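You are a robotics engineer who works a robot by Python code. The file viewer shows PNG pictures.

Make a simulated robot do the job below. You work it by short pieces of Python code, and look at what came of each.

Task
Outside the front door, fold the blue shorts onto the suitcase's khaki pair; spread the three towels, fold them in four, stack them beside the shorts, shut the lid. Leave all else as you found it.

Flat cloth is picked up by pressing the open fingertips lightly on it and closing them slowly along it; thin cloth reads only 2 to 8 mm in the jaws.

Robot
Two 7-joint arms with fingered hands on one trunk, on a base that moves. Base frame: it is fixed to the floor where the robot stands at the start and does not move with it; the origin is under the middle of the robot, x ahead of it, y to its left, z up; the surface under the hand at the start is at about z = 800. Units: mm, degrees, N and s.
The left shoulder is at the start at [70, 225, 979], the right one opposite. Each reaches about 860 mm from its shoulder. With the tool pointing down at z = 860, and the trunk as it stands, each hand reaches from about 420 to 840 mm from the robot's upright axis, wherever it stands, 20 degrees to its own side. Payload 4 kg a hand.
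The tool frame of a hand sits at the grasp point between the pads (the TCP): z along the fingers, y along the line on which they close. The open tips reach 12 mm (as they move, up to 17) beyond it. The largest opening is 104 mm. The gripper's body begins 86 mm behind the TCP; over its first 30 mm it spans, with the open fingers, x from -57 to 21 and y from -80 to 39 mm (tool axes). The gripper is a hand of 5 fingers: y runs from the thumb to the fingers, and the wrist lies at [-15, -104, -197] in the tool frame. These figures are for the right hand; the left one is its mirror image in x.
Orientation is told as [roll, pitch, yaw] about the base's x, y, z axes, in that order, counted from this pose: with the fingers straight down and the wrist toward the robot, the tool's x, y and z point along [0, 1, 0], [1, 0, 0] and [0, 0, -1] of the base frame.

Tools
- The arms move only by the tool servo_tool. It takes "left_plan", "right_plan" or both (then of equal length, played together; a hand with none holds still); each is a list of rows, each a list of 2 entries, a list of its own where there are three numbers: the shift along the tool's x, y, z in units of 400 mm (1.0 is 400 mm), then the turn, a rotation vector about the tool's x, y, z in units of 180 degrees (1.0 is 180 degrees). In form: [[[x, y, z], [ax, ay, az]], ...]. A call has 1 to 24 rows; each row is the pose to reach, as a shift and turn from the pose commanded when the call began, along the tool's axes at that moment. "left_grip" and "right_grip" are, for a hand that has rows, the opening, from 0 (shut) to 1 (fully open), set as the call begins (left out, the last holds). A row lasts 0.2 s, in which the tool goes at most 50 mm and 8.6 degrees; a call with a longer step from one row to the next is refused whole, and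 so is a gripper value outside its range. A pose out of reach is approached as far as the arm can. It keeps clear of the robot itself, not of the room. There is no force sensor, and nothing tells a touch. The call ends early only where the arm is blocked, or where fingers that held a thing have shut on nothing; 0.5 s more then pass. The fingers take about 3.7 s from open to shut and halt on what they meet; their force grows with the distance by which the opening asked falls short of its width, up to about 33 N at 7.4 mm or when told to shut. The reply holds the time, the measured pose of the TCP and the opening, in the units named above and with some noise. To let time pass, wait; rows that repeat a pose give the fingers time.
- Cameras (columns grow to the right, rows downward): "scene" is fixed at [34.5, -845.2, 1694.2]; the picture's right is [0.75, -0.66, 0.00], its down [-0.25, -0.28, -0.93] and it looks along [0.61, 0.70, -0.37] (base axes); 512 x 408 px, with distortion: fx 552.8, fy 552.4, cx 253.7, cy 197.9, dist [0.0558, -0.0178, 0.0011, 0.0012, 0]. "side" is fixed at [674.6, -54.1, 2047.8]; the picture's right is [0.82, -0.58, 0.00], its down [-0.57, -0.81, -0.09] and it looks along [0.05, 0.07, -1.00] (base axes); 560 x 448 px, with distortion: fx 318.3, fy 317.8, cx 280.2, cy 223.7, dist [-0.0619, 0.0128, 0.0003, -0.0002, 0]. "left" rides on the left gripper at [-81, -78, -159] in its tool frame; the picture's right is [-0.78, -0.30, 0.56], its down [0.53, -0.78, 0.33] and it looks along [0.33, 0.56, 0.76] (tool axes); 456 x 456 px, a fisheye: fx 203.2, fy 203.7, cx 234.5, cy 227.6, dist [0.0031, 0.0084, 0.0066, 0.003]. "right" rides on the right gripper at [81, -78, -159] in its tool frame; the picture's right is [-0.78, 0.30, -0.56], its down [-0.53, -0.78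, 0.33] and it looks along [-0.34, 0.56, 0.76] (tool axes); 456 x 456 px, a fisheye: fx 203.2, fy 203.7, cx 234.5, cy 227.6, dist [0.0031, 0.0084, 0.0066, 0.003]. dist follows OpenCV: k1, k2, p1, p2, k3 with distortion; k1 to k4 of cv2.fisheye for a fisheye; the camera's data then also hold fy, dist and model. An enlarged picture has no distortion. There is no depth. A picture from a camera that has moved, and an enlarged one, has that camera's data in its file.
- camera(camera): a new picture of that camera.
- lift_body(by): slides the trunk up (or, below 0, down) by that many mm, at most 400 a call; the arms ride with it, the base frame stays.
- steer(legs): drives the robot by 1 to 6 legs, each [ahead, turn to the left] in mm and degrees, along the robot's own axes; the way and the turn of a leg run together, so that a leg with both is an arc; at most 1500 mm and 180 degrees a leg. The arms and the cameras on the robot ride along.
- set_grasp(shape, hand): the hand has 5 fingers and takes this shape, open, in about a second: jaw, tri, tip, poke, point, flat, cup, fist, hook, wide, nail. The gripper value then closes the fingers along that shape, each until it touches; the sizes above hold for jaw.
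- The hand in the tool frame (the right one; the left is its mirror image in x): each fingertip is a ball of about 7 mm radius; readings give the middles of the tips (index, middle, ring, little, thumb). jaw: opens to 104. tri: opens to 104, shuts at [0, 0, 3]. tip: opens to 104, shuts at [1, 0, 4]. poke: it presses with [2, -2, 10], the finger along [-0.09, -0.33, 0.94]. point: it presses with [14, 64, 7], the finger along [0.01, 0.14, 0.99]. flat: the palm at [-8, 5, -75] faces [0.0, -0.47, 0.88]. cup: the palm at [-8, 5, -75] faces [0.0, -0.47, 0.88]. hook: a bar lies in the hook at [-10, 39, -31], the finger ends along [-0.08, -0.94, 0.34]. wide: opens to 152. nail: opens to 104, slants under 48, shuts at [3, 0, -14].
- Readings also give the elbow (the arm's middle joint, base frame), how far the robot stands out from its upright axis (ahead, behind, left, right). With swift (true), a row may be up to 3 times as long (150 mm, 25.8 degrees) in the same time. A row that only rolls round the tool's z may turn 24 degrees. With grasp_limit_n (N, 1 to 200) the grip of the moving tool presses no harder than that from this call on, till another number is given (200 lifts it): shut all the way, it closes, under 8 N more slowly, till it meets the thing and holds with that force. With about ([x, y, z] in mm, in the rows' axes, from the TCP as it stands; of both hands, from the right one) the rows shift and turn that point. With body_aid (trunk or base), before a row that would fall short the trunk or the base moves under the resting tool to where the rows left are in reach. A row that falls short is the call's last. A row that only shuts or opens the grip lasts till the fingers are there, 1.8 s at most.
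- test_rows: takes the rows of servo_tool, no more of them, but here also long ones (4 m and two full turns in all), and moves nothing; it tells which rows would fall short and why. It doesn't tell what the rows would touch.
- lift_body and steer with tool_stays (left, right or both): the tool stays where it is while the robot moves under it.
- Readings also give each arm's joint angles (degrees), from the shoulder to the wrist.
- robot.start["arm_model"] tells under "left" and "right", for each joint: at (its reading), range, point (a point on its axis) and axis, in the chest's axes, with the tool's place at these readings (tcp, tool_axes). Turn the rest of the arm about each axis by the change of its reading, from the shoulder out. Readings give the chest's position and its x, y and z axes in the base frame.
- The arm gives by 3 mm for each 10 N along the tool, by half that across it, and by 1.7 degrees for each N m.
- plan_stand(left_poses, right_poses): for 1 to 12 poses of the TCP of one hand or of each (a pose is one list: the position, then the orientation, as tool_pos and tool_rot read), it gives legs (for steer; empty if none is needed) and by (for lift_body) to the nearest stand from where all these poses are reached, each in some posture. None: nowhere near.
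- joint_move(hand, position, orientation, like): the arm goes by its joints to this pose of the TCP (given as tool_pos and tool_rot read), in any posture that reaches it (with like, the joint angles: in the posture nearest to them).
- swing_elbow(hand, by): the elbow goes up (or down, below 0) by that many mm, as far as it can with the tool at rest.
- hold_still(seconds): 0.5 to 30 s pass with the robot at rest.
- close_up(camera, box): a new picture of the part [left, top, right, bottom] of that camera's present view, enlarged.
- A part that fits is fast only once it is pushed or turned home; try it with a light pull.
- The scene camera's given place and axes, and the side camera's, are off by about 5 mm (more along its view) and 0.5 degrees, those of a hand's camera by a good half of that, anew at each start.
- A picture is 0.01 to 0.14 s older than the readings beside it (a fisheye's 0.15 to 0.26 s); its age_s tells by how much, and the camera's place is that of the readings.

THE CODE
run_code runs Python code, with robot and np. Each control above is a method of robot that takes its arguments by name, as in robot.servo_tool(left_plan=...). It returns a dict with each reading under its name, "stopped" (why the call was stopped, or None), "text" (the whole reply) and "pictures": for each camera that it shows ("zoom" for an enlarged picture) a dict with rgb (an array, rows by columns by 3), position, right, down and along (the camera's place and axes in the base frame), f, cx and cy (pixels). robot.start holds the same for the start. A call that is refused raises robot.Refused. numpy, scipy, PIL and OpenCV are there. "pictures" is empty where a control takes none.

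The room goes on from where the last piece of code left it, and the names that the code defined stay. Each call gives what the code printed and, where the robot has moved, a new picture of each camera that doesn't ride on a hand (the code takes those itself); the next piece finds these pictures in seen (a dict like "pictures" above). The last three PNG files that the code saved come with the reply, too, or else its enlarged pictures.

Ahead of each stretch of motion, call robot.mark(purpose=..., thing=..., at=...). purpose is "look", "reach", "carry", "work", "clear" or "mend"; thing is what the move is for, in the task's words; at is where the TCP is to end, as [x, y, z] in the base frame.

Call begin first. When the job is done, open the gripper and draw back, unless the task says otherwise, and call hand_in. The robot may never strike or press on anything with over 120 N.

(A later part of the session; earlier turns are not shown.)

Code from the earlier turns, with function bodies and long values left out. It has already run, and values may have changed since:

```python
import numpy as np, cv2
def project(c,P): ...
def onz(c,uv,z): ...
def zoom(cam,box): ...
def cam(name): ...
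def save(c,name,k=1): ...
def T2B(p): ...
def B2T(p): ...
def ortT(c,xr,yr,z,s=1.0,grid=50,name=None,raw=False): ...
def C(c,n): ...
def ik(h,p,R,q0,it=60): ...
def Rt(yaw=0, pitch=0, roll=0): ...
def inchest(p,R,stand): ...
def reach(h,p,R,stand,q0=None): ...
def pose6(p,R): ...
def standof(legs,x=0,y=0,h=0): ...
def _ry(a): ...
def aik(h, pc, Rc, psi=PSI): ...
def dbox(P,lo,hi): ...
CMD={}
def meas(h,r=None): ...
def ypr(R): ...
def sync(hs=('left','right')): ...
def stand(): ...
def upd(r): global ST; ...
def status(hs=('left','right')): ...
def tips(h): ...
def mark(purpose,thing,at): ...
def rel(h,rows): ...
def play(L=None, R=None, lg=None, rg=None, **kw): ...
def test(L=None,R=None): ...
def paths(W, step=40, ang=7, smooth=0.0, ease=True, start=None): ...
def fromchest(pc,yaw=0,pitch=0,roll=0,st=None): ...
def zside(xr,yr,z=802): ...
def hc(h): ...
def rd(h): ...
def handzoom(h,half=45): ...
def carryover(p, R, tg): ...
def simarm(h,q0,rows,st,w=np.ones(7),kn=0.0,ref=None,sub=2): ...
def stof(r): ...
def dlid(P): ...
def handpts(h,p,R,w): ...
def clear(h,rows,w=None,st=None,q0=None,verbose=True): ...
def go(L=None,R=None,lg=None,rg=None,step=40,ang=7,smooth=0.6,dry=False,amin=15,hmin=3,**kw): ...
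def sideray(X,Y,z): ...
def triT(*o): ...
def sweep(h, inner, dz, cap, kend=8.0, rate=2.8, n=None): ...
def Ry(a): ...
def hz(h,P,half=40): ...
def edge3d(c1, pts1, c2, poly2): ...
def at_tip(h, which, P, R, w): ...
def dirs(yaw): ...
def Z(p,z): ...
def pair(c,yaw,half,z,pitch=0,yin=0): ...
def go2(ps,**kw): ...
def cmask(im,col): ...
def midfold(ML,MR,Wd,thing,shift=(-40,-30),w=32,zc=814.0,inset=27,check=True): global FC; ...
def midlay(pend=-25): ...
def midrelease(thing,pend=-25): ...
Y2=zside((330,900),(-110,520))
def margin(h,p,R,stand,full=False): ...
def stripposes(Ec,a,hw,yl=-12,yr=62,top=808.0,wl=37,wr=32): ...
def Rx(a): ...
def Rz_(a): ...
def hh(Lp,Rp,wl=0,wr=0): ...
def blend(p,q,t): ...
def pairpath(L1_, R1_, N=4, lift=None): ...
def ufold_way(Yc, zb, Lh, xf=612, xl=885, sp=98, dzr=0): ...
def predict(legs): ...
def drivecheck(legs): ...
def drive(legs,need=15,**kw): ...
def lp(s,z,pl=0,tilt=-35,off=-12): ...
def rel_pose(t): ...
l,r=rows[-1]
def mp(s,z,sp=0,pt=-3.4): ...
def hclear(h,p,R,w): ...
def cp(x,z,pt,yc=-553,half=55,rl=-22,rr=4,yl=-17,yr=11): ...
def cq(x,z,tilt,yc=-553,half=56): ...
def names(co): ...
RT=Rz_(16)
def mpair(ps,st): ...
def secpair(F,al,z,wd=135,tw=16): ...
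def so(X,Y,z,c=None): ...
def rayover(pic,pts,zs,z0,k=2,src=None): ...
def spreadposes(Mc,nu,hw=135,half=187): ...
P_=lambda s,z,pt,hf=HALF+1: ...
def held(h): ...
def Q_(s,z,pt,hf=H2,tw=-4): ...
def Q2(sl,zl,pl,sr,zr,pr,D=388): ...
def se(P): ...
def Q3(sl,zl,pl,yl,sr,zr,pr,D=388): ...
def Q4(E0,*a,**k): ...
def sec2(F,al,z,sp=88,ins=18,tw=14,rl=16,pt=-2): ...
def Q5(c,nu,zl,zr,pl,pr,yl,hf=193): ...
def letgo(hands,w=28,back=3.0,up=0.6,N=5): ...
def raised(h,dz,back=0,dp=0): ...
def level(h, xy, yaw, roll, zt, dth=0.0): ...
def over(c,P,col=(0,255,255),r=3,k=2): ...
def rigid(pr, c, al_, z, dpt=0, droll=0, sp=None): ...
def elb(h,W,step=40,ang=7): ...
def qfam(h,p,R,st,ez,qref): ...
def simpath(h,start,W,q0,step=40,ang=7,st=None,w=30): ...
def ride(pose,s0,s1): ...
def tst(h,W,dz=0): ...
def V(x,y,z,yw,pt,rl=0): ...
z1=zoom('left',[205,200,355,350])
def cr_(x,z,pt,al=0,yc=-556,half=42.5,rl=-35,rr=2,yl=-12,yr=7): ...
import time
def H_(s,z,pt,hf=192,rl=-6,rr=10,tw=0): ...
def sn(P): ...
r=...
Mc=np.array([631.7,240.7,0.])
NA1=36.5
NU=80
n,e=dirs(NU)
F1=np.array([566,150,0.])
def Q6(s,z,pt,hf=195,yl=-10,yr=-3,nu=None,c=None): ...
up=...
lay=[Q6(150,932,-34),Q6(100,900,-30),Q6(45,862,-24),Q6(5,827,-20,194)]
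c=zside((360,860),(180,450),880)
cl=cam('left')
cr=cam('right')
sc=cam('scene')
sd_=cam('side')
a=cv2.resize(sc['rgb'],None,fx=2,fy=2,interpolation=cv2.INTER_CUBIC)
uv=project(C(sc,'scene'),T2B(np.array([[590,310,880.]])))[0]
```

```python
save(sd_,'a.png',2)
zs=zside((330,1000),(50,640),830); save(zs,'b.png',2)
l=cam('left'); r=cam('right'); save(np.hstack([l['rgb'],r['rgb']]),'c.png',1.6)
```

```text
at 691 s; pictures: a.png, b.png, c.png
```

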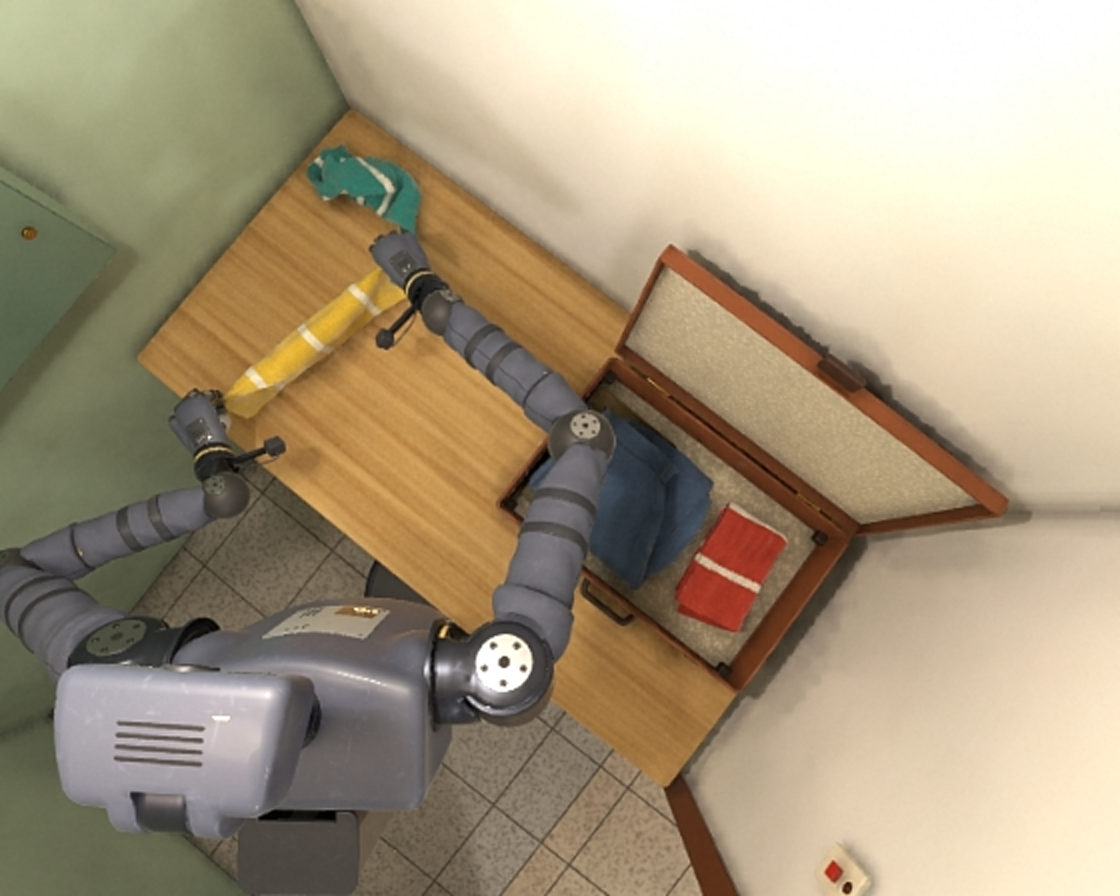

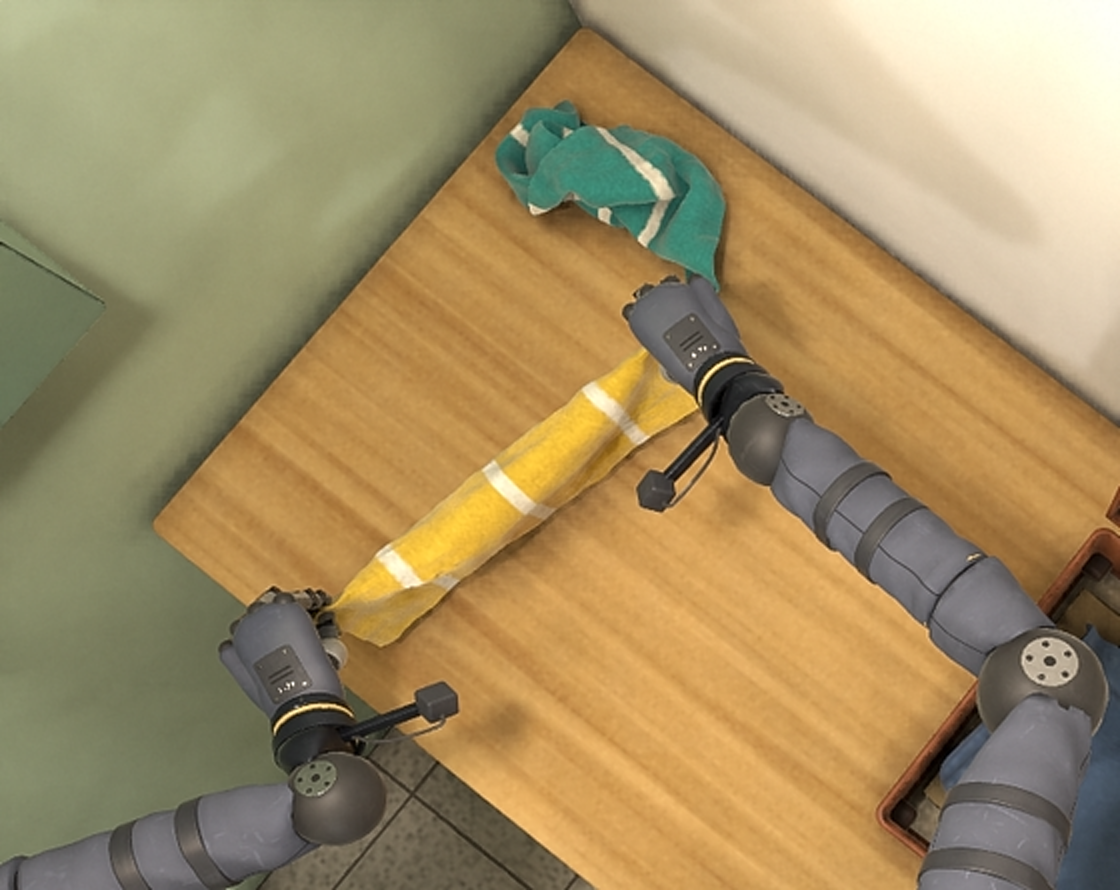

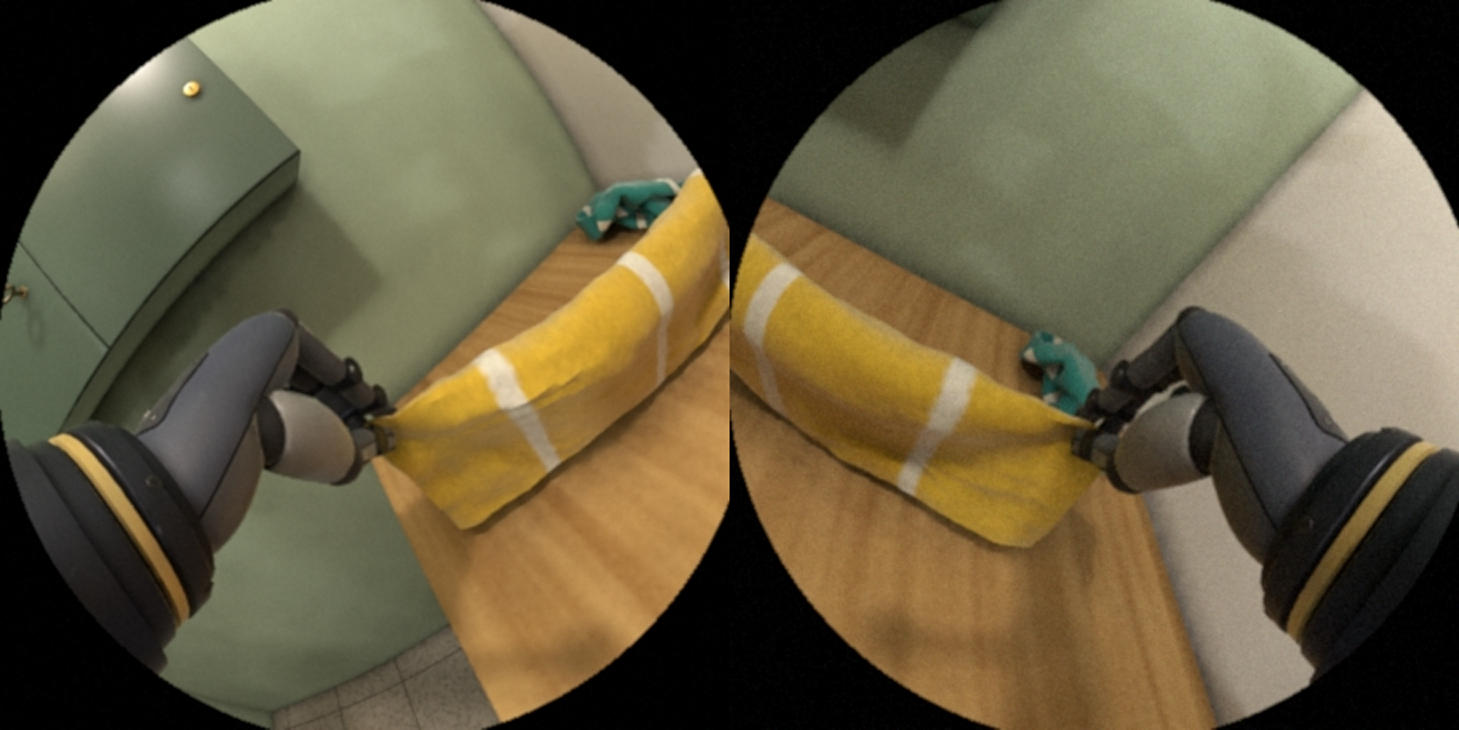

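```python
k=1.6
print('L corner',triT((l,(470/k,527/k)),(zs,(385/2,645/2))))
print('L stripe',triT((l,(553/k,468/k)),(zs,(452/2,583/2))))
print('mid stripe',triT((l,(661/k,383/k)),(r,((779-729.6)/k,415/k)),(zs,(545/2,517/2))))
print('R stripe',triT((r,((907-729.6)/k,493/k)),(zs,(642/2,440/2))))
print('top mid',triT((l,(628/k,255/k)),(r,((792-729.6)/k,268/k)),(zs,(488/2,465/2))))
print(n,e,F1,[ (p[0][0].round(),p[1][0].round()) for p in lay])
```

```text
L corner (array([390. , 350.8, 826.8]), array([1.8, 1.8]))
L stripe (array([476.5, 344.7, 815.8]), array([1.4, 1.4]))
mid stripe (array([589.8, 309.1, 822.3]), array([1.6, 4.5, 5.4]))
R stripe (array([711.4, 299.8, 792.6]), array([1.9, 1.9]))
top mid (array([593. , 318.9, 946.1]), array([ 5.7,  7.4, 11.1]))
[0.17364818 0.98480775 0.        ] [ 0.98480775 -0.17364818  0.        ] [566. 150.   0.] [(array([400., 332., 932.]), array([784., 264., 932.])), (array([391., 282., 900.]), array([775., 215., 900.])), (array([382., 228., 862.]), array([766., 160., 862.])), (array([376., 189., 827.]), array([758., 121., 827.]))]
at 691 s; pictures: none, as the robot has not moved
```

```python
mark('work','yellow towel: first fold, lay down',lay[-1][0][0])
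r_=go2(lay,step=16,ang=5); status(); print(held('left'),held('right'))
zs=zside((330,1000),(0,560),810); save(zs,'b.png',2)
l=cam('left'); r=cam('right'); save(np.hstack([l['rgb'],r['rgb']]),'c.png',1.6)
```

```text
left arm clearance (123, 'table', 14) hand (39, 'table', 14) joint margin 11 j 6 end elbow [82.0, 241.0, 1050.0]
right arm clearance (47, 'cleft', 14) hand (39, 'table', 14) joint margin 43 j 2 end elbow [712.0, -327.0, 1102.0]
t 694.8 stand [250.9, -179.8, 39.2, 1298.5]
  left [375.2, 188.6, 827.3] [69.8, -19.8, 0.2] err [-0.6, -0.0, 0.3] w 0.0 elbow [82.0, 243.0, 1051.0] q [15, 43, -85, 121, -34, -104, 112]
  right [759.0, 120.9, 827.2] [77.3, -20.1, -0.1] err [1.1, -0.4, 0.2] w 0.0 elbow [715.0, -327.0, 1105.0] q [45, 37, -81, 82, 14, -15, 47]
(12.7, -8.2) (15.7, -11.8)
at 695 s; pictures: scene, side, b.png, c.png
```

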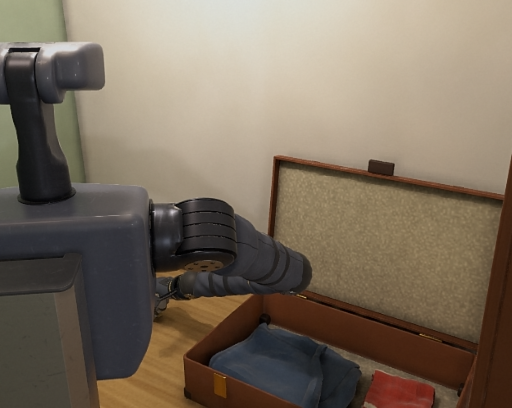

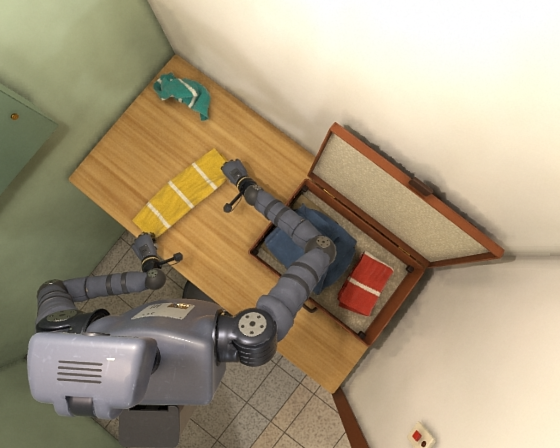

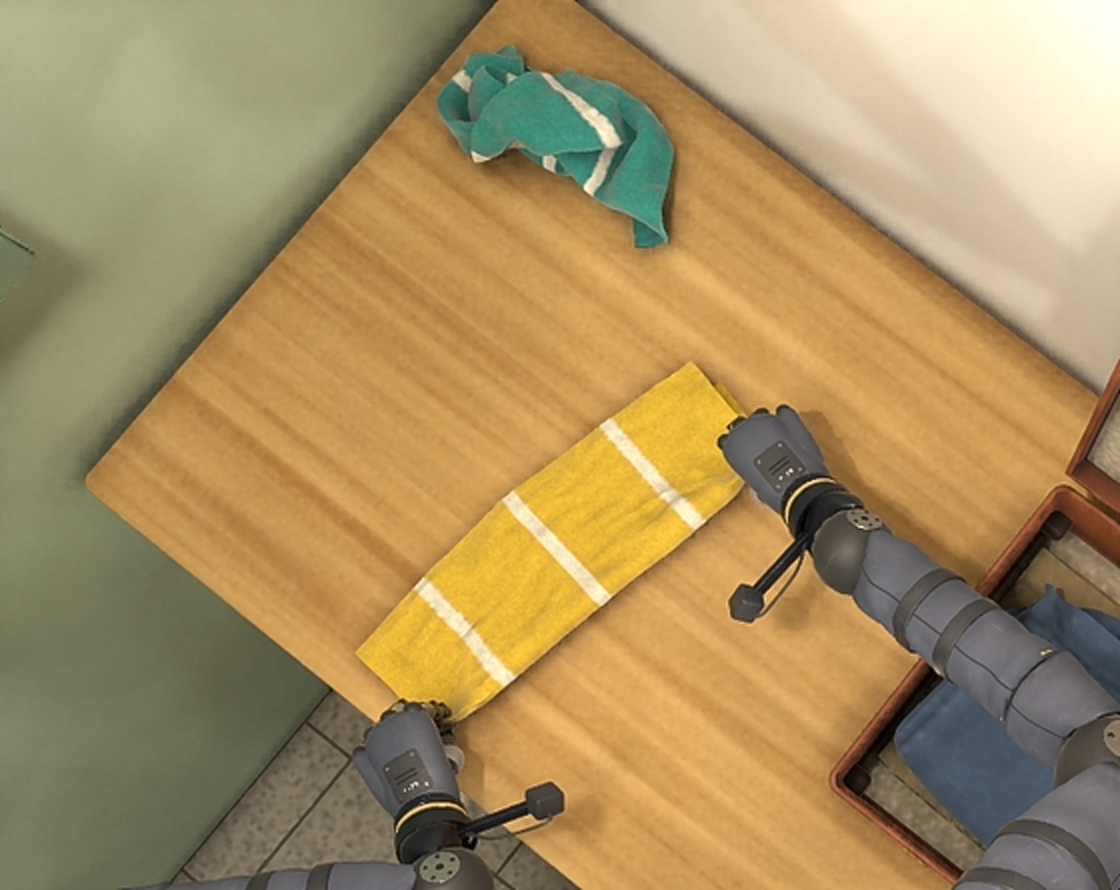

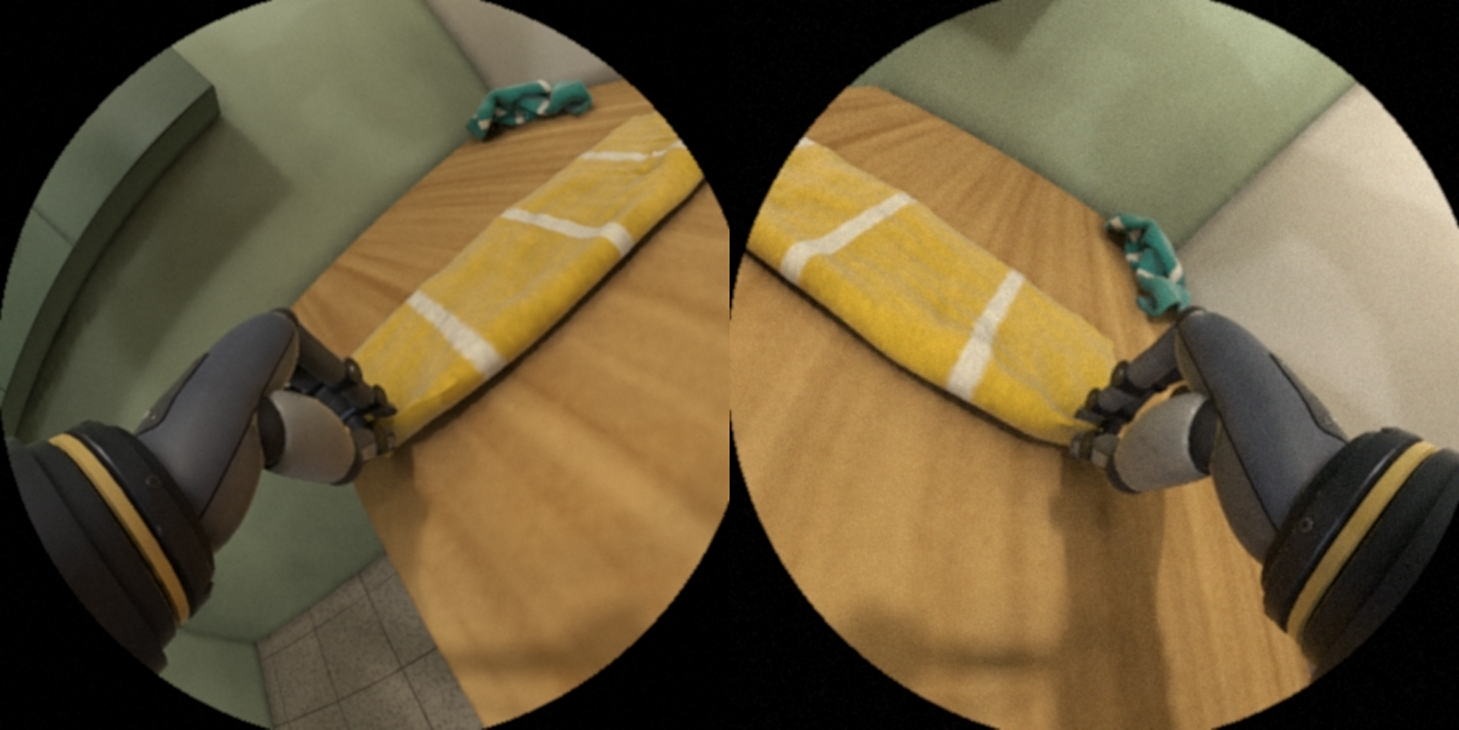

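```python
z1=zside((700,840),(150,300),808); z2=zside((330,470),(190,350),808); z3=zside((480,680),(130,330),808)
save(np.hstack([z1['rgb'],z2['rgb']]),'a.png',1.4)
ortT(zs,(330,860),(80,380),808,s=2.2,name='b.png')
save(z3,'c.png',1.6)
```

```text
at 695 s; pictures: a.png, b.png, c.png
```

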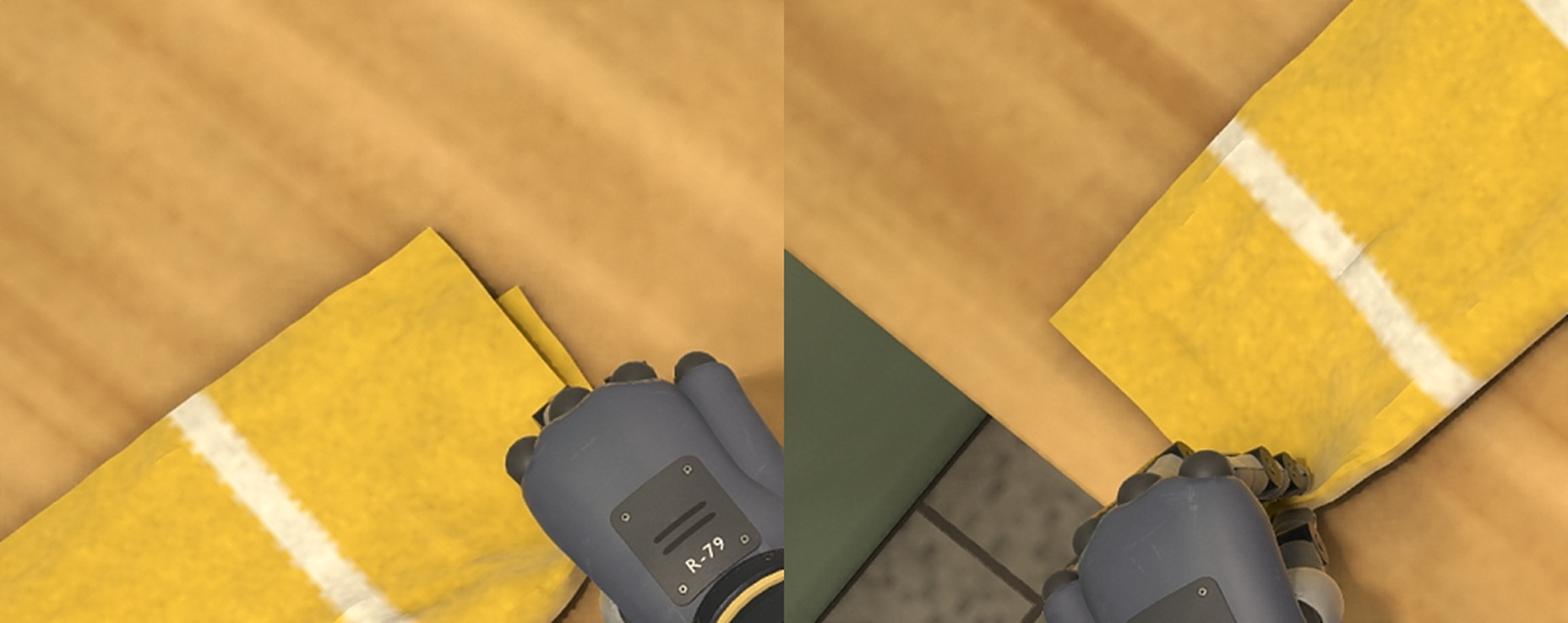

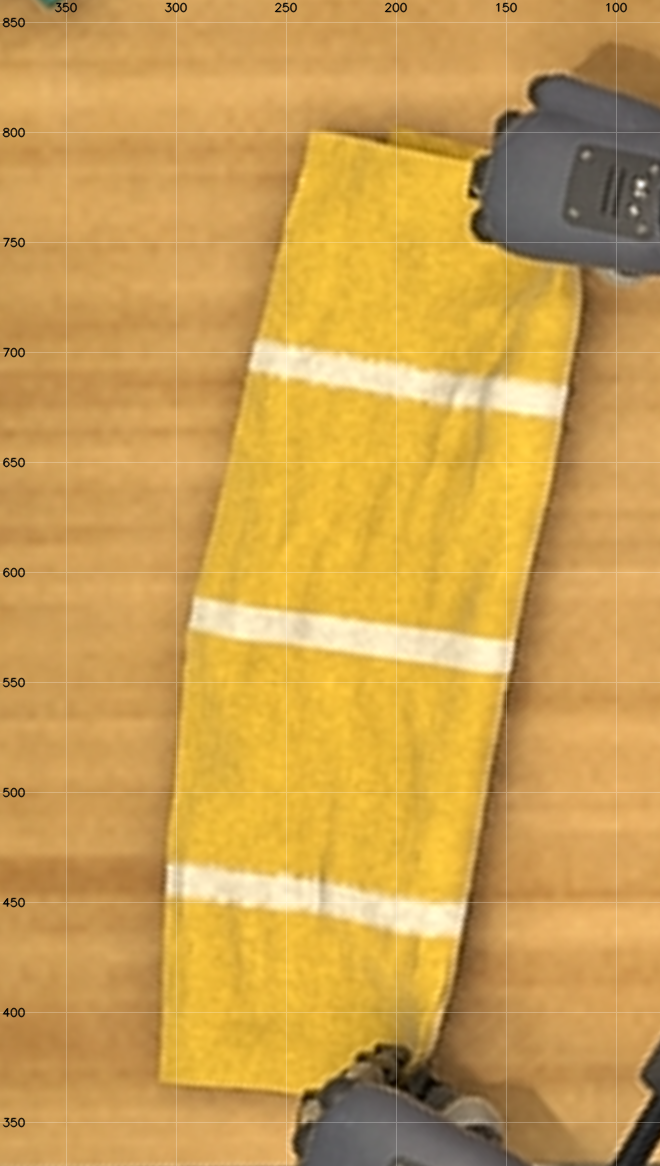

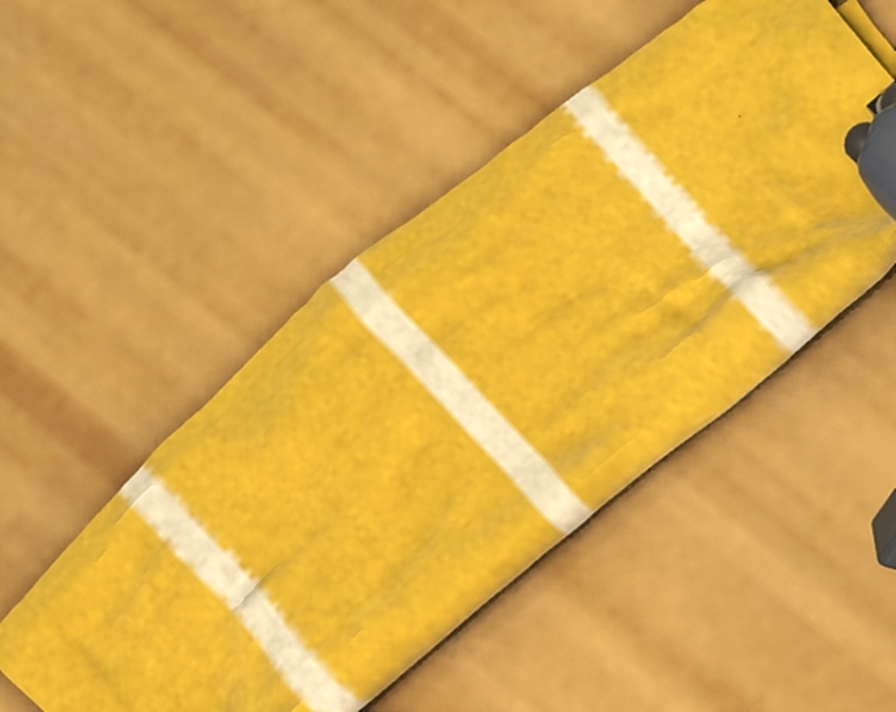

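```python
def camat(c,h,pose):
    p0,R0=CMD[h]; p1,R1_=pose; M=RT@R1_@R0.T@RT.T; o=dict(c)
    o['position']=T2B(p1)+M@(c['position']-T2B(p0))
    for k_ in('right','down','along'): o[k_]=M@c[k_]
    return o
hp=Q6(170,962,-30); lo=camat(l,'left',hp[0]); ro=camat(r,'right',hp[1])
for nm,c_,uv,P0 in (('Lcorner',lo,(470/1.6,527/1.6),hp[0][0]),('Rcorner',ro,((1030-729.6)/1.6,546/1.6),hp[1][0]),('Rstripe',ro,((907-729.6)/1.6,493/1.6),hp[1][0]),('Rkink',ro,((995-729.6)/1.6,545/1.6),hp[1][0])):
    for z in (800,815,830,845,860,875):
        p=B2T(onz(c_,uv,z)); d=p-P0; print(nm,z,'n',round(d@n),'e',round(d@e))
for nm in('Y1','Y2'):
    save(globals()[nm],nm+'.png',1.2)
```

```text
Lcorner 800 n 13 e -21
Lcorner 815 n 3 e -16
Lcorner 830 n -7 e -12
Lcorner 845 n -17 e -8
Lcorner 860 n -27 e -4
Lcorner 875 n -37 e 1
Rcorner 800 n -3 e 46
Rcorner 815 n -11 e 38
Rcorner 830 n -20 e 30
Rcorner 845 n -28 e 23
Rcorner 860 n -36 e 15
Rcorner 875 n -44 e 7
Rstripe 800 n -2 e -76
Rstripe 815 n -10 e -77
Rstripe 830 n -18 e -78
Rstripe 845 n -26 e -78
Rstripe 860 n -35 e -79
Rstripe 875 n -43 e -80
Rkink 800 n -15 e 11
Rkink 815 n -22 e 5
Rkink 830 n -30 e -1
Rkink 845 n -37 e -6
Rkink 860 n -44 e -12
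Rkink 875 n -52 e -18
at 695 s; pictures: Y1.png, Y2.png
```

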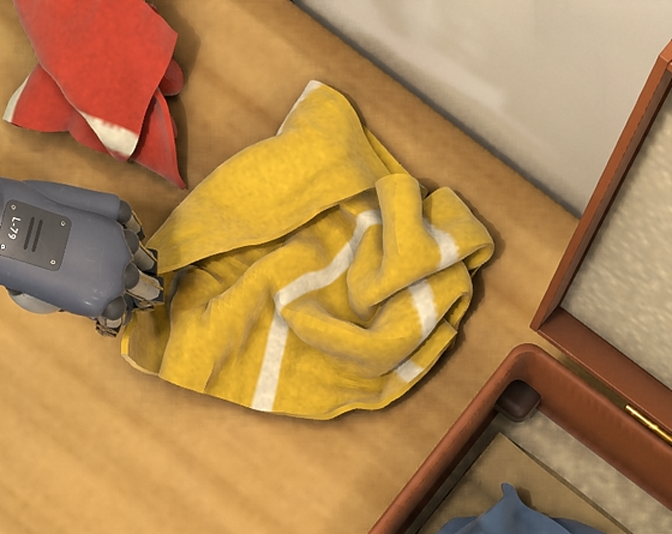

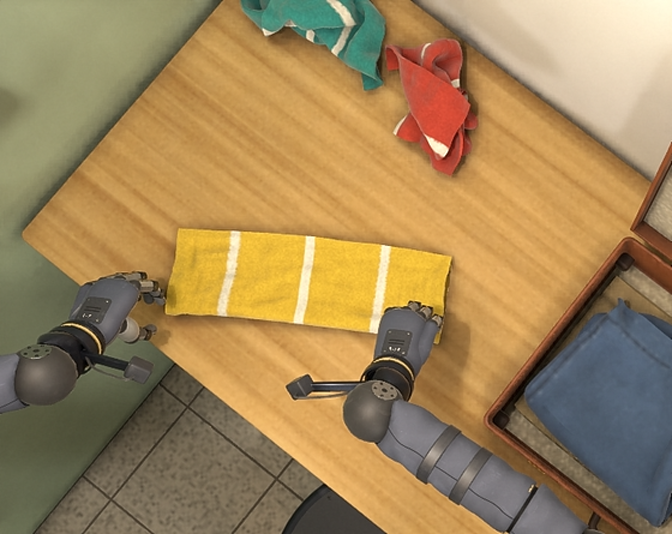

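```python
z1=zside((740,830),(170,260),808); save(z1,'a.png',1.8)
ims=[]
for xr in((350,520),(490,660),(640,820)):
    acc=0
    for i in range(4):
        zz=zside(xr,(110,320),808); acc=acc+ortT(zz,xr,(100,320),808,s=3,raw=True).astype(float)
    ims.append(acc/4)
im=np.vstack([ims[2][:-60],ims[1][:-90],ims[0]]) 
g=im[...,0]*0.5+im[...,1]*0.5; g=cv2.GaussianBlur(g,(0,0),3)
g=np.clip((g-195)*5+60,0,255).astype(np.uint8)
save(np.hstack([im.astype(np.uint8),np.dstack([g]*3)]),'b.png',0.8)
ortT(Y2,(330,800),(0,420),808,s=1.8,name='c.png')
```

```text
at 695 s; pictures: a.png, b.png, c.png
```

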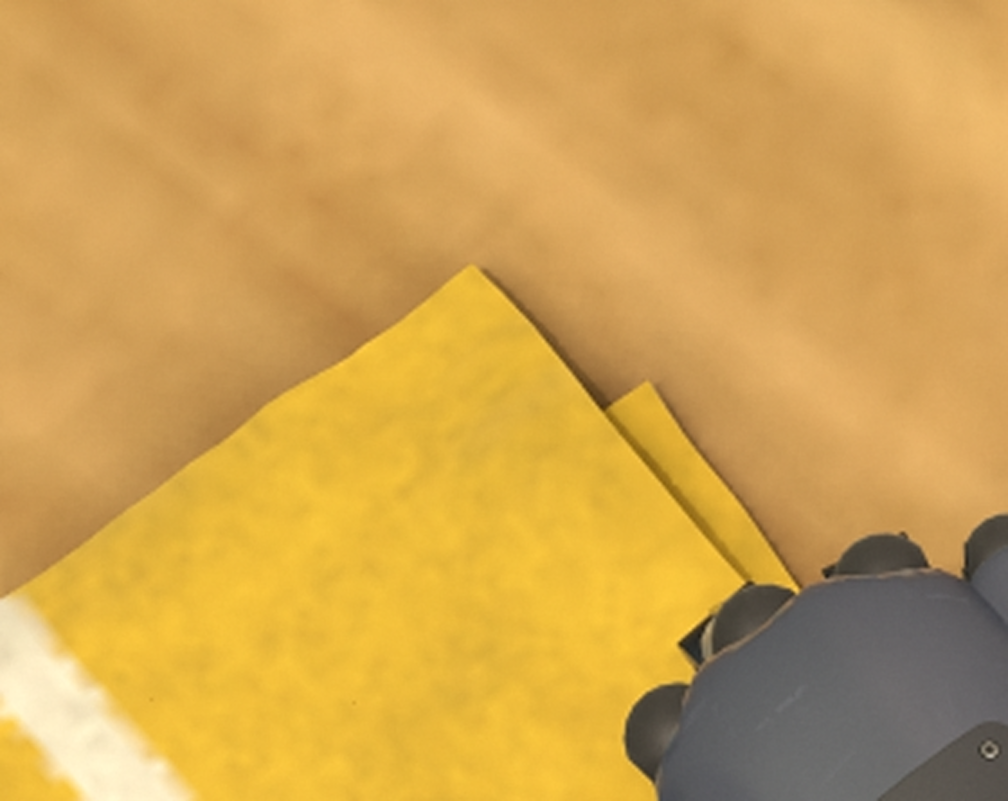

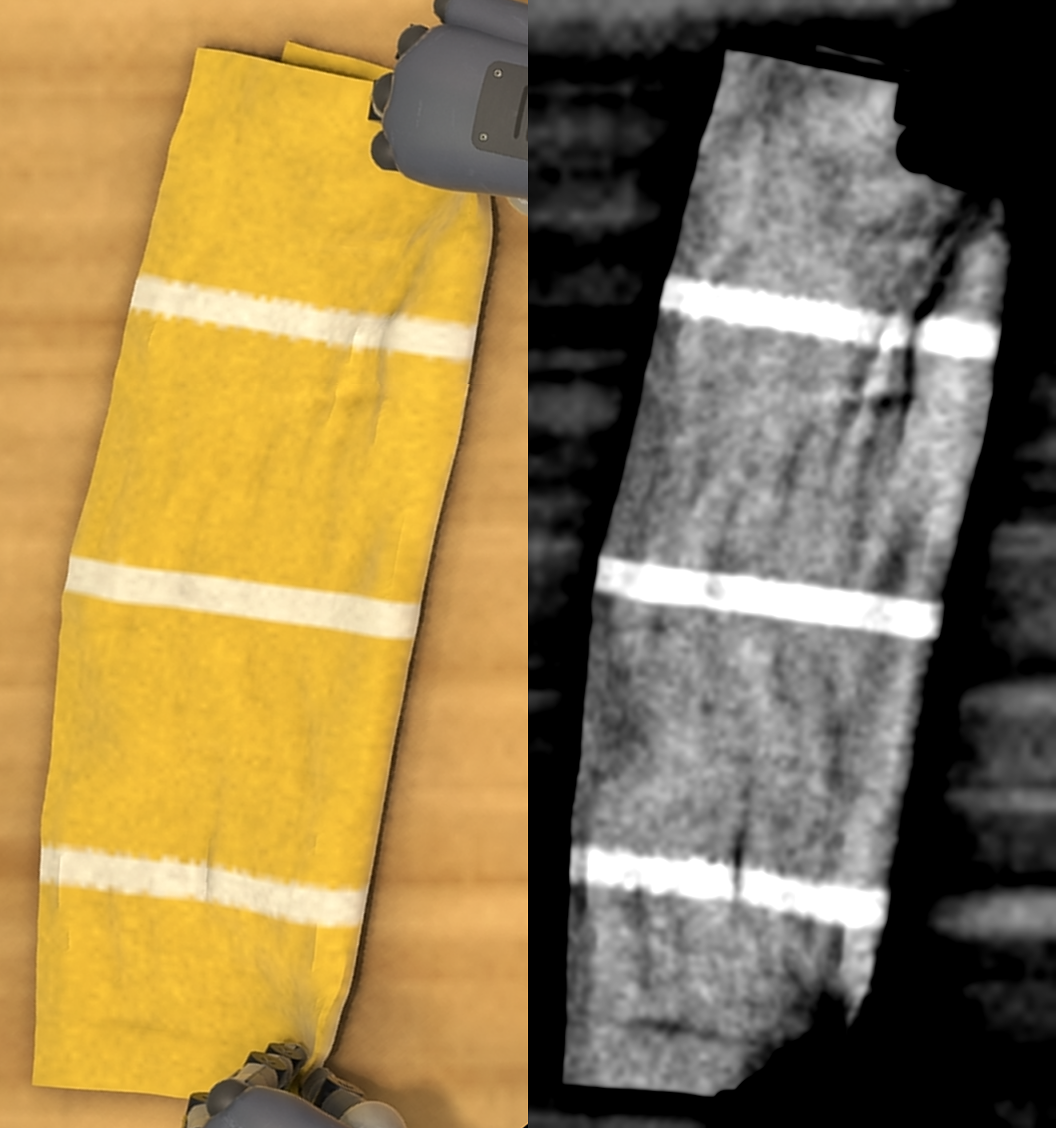

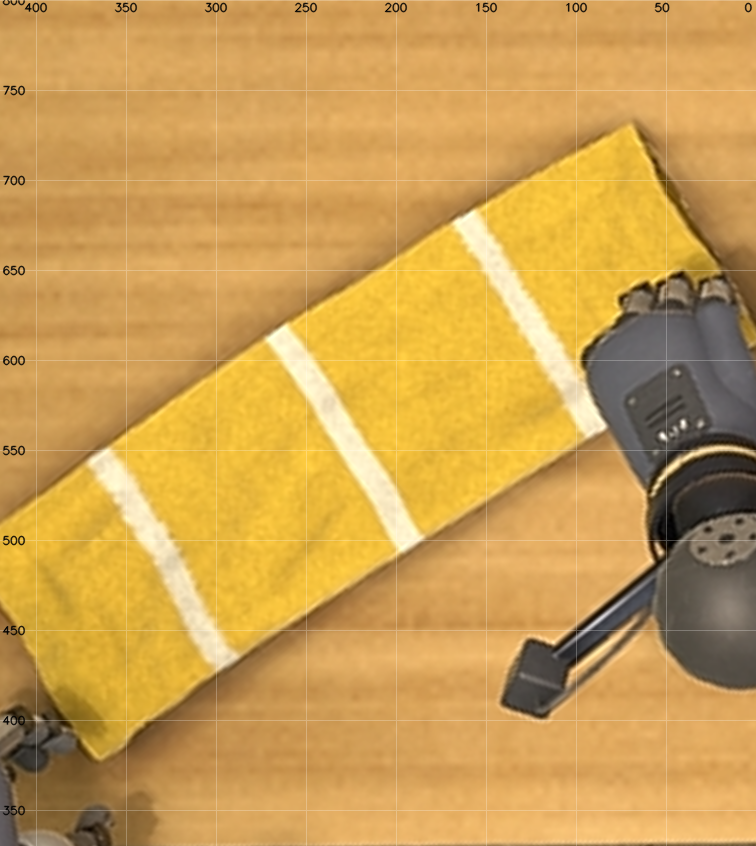

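```python
up=[Q6(20,860,-24),Q6(42,900,-30)]
mark('mend','yellow towel: let a pleat in the under-layer fall open',up[-1][1][0])
r_=go2(up,step=16,ang=5); print(held('left'),held('right'))
zs=zside((330,900),(60,420),830); save(zs,'b.png',2)
l=cam('left'); r=cam('right'); save(np.hstack([l['rgb'],r['rgb']]),'c.png',1.6)
```

```text
left arm clearance (127, 'table', 0) hand (45, 'table', 0) joint margin 5 j 6 end elbow [80.0, 263.0, 1071.0]
right arm clearance (50, 'cleft', 0) hand (45, 'table', 0) joint margin 57 j 4 end elbow [711.0, -329.0, 1100.0]
(12.7, -8.2) (14.6, -10.7)
at 697 s; pictures: scene, side, b.png, c.png
```

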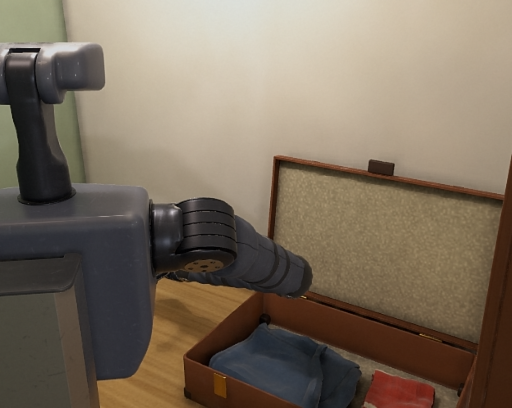

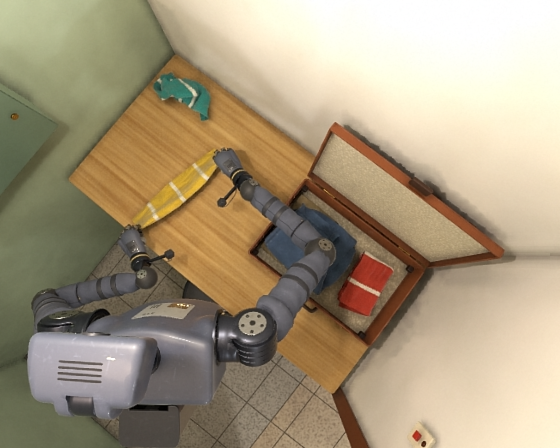

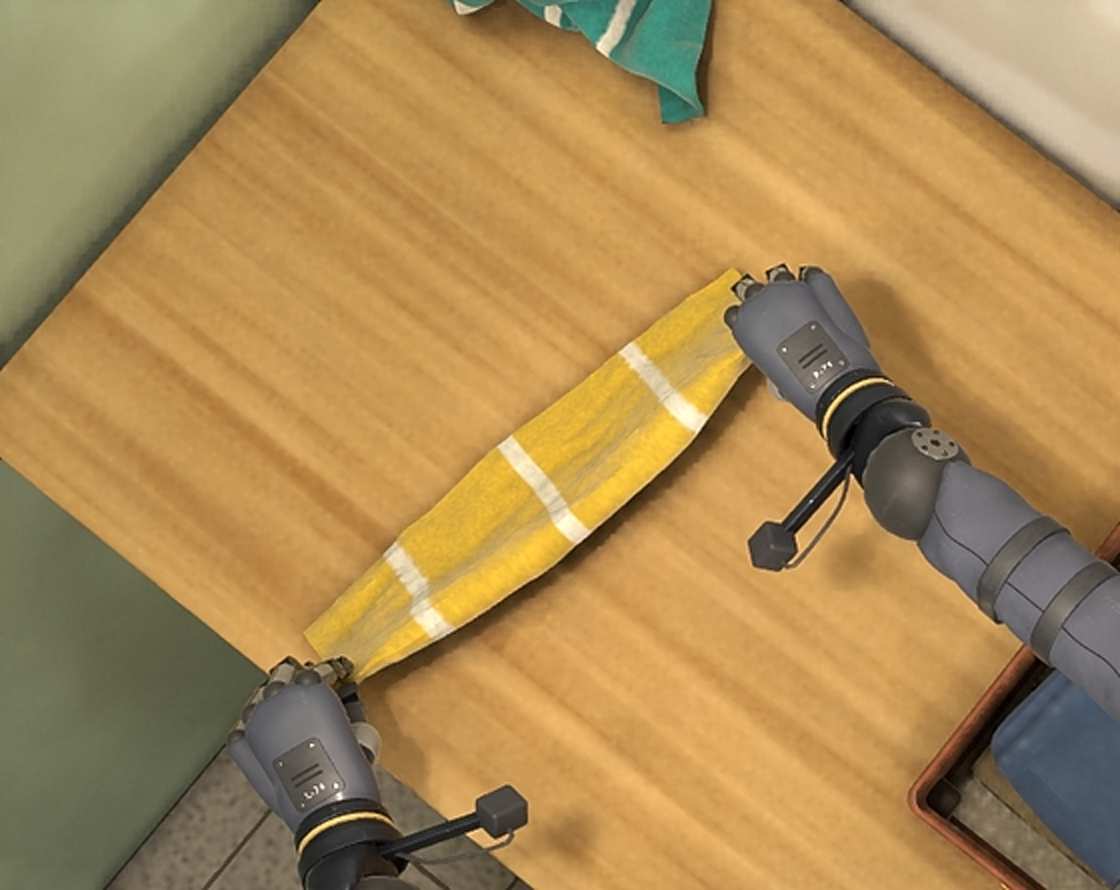

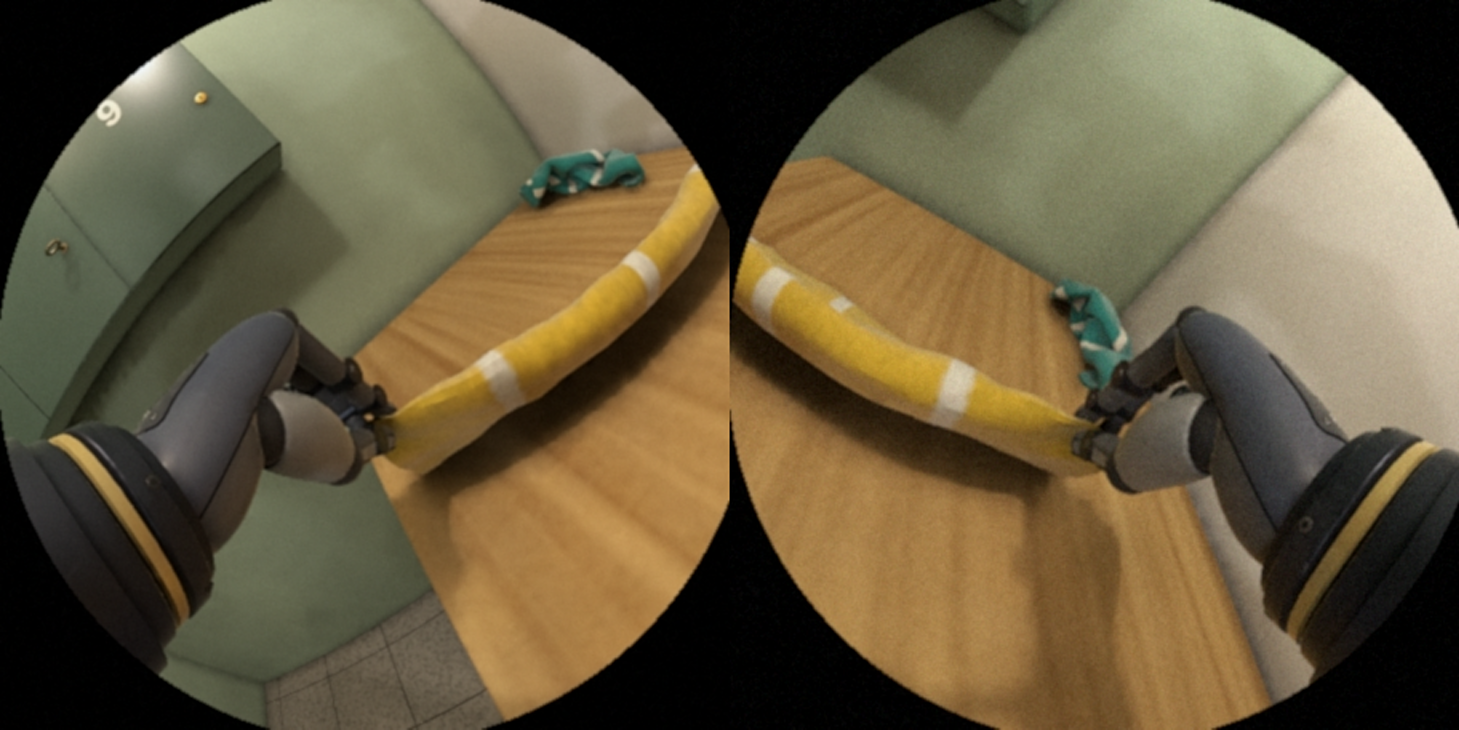

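```python
a=zoom('right',[110,210,250,330]); b=zoom('left',[210,200,350,320])
im=np.hstack([b['rgb'],a['rgb']]).astype(float); im=np.clip((im/255)**0.7*255,0,255).astype(np.uint8); save(im,'a.png',1.7)
ortT(zs,(330,860),(80,380),808,s=2,name='b.png')
```

```text
at 697 s; pictures: a.png, b.png
```

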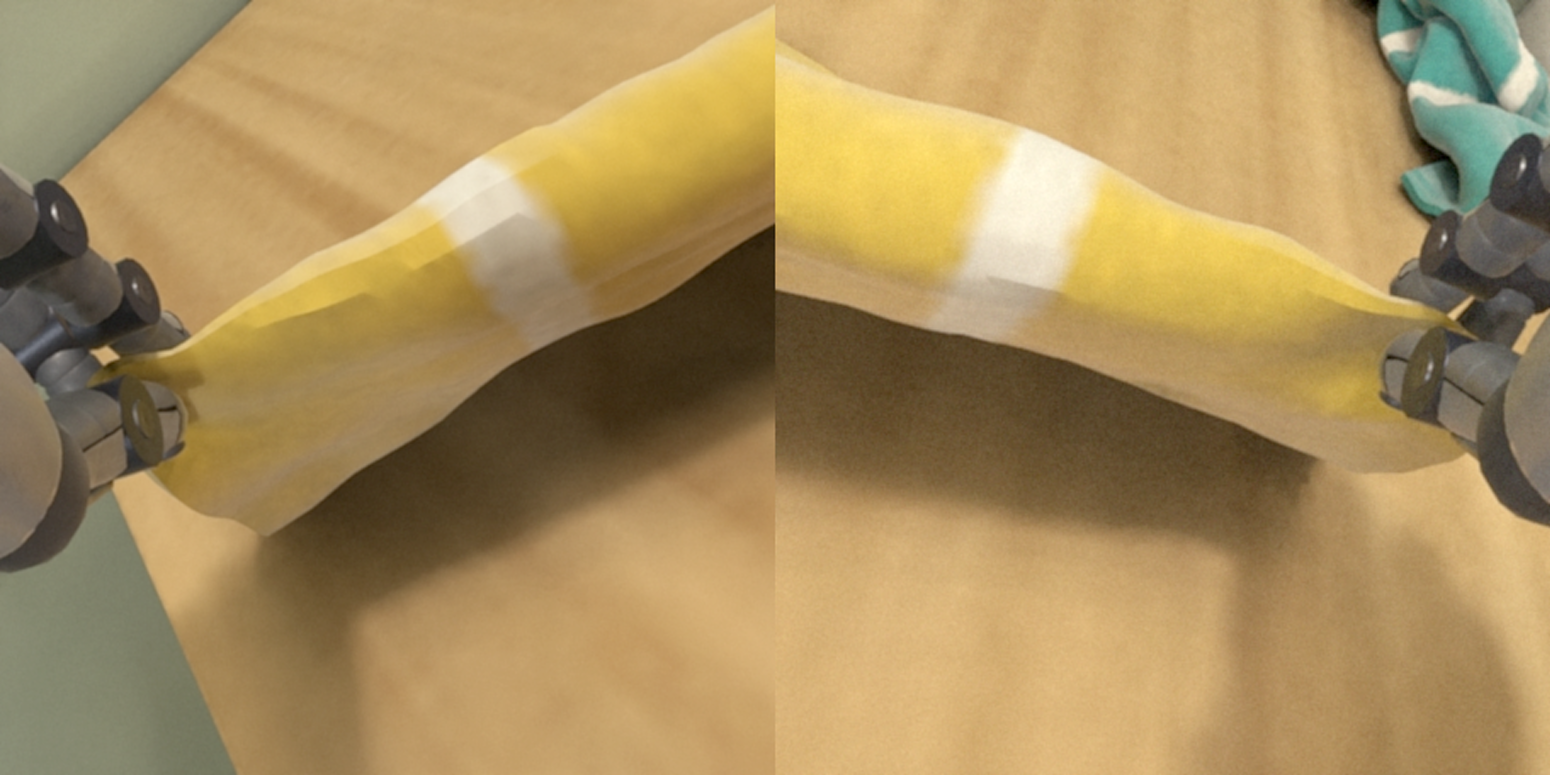

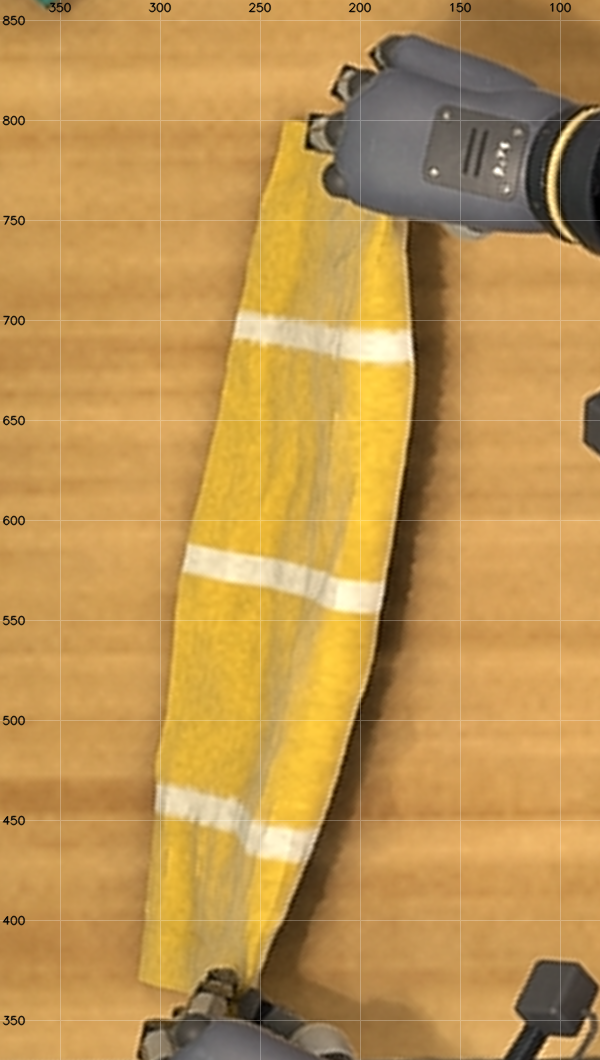

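```python
W_=b['rgb'].shape[1]*1.7
for nm,c_,uv,h in (('Lc',b,(270,535),'left'),('L2',b,(235,518),'left'),('L3',b,(490,380),'left'),('L4',b,(660,300),'left'),('Rc',a,(1325-W_,462),'right'),('R2',a,(1380-W_,472),'right'),('R3',a,(1460-W_,455),'right'),('R4',a,(1100-W_,370),'right'),('R5',a,(940-W_,332),'right')):
    o=[]
    for z in (802,815,830):
        p=B2T(onz(c_,(uv[0]/1.7,uv[1]/1.7),z)); d=p-CMD[h][0]; o.append((z,round(d@n),round(d@e)))
    print(nm,o)
for nm,p,h in(('topL',(368,310,808),'left'),('topR',(801,238,808),'right'),('underR',(803,202,802),'right')):
    d=np.array(p)-CMD[h][0]; print(nm,round(d@n),round(d@e))
```

```text
Lc [(802, 45, -22), (815, 31, -17), (830, 16, -11)]
L2 [(802, 59, -31), (815, 44, -25), (830, 28, -19)]
L3 [(802, 45, 55), (815, 31, 55), (830, 16, 54)]
L4 [(802, 34, 101), (815, 21, 98), (830, 6, 94)]
Rc [(802, 39, 28), (815, 27, 21), (830, 13, 12)]
R2 [(802, 44, 49), (815, 32, 40), (830, 17, 29)]
R3 [(802, 66, 83), (815, 52, 71), (830, 36, 58)]
R4 [(802, 36, -44), (815, 24, -47), (830, 11, -50)]
R5 [(802, 27, -83), (815, 16, -83), (830, 3, -84)]
topL 81 -28
topR 85 21
underR 50 29
at 697 s; pictures: none, as the robot has not moved
```

```python
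dn=[Q6(18,872,-26),Q6(-4,844,-22),Q6(-14,825,-18,194)]
mark('work','yellow towel: first fold, lay down',dn[-1][1][0])
r_=go2(dn,step=16,ang=5); print(held('left'),held('right'))
zs=zside((330,900),(60,420),810); ortT(zs,(330,860),(60,360),808,s=2.2,name='b.png')
z1=zside((700,840),(130,280),808); z2=zside((330,470),(170,330),808)
save(np.hstack([z1['rgb'],z2['rgb']]),'a.png',1.4)
```

```text
left arm clearance (127, 'table', 6) hand (38, 'table', 6) joint margin 11 j 6 end elbow [56.0, 205.0, 1033.0]
right arm clearance (43, 'cleft', 6) hand (38, 'table', 6) joint margin 56 j 4 end elbow [718.0, -339.0, 1110.0]
(12.7, -8.2) (16.0, -12.1)
at 699 s; pictures: scene, side, b.png, a.png
```

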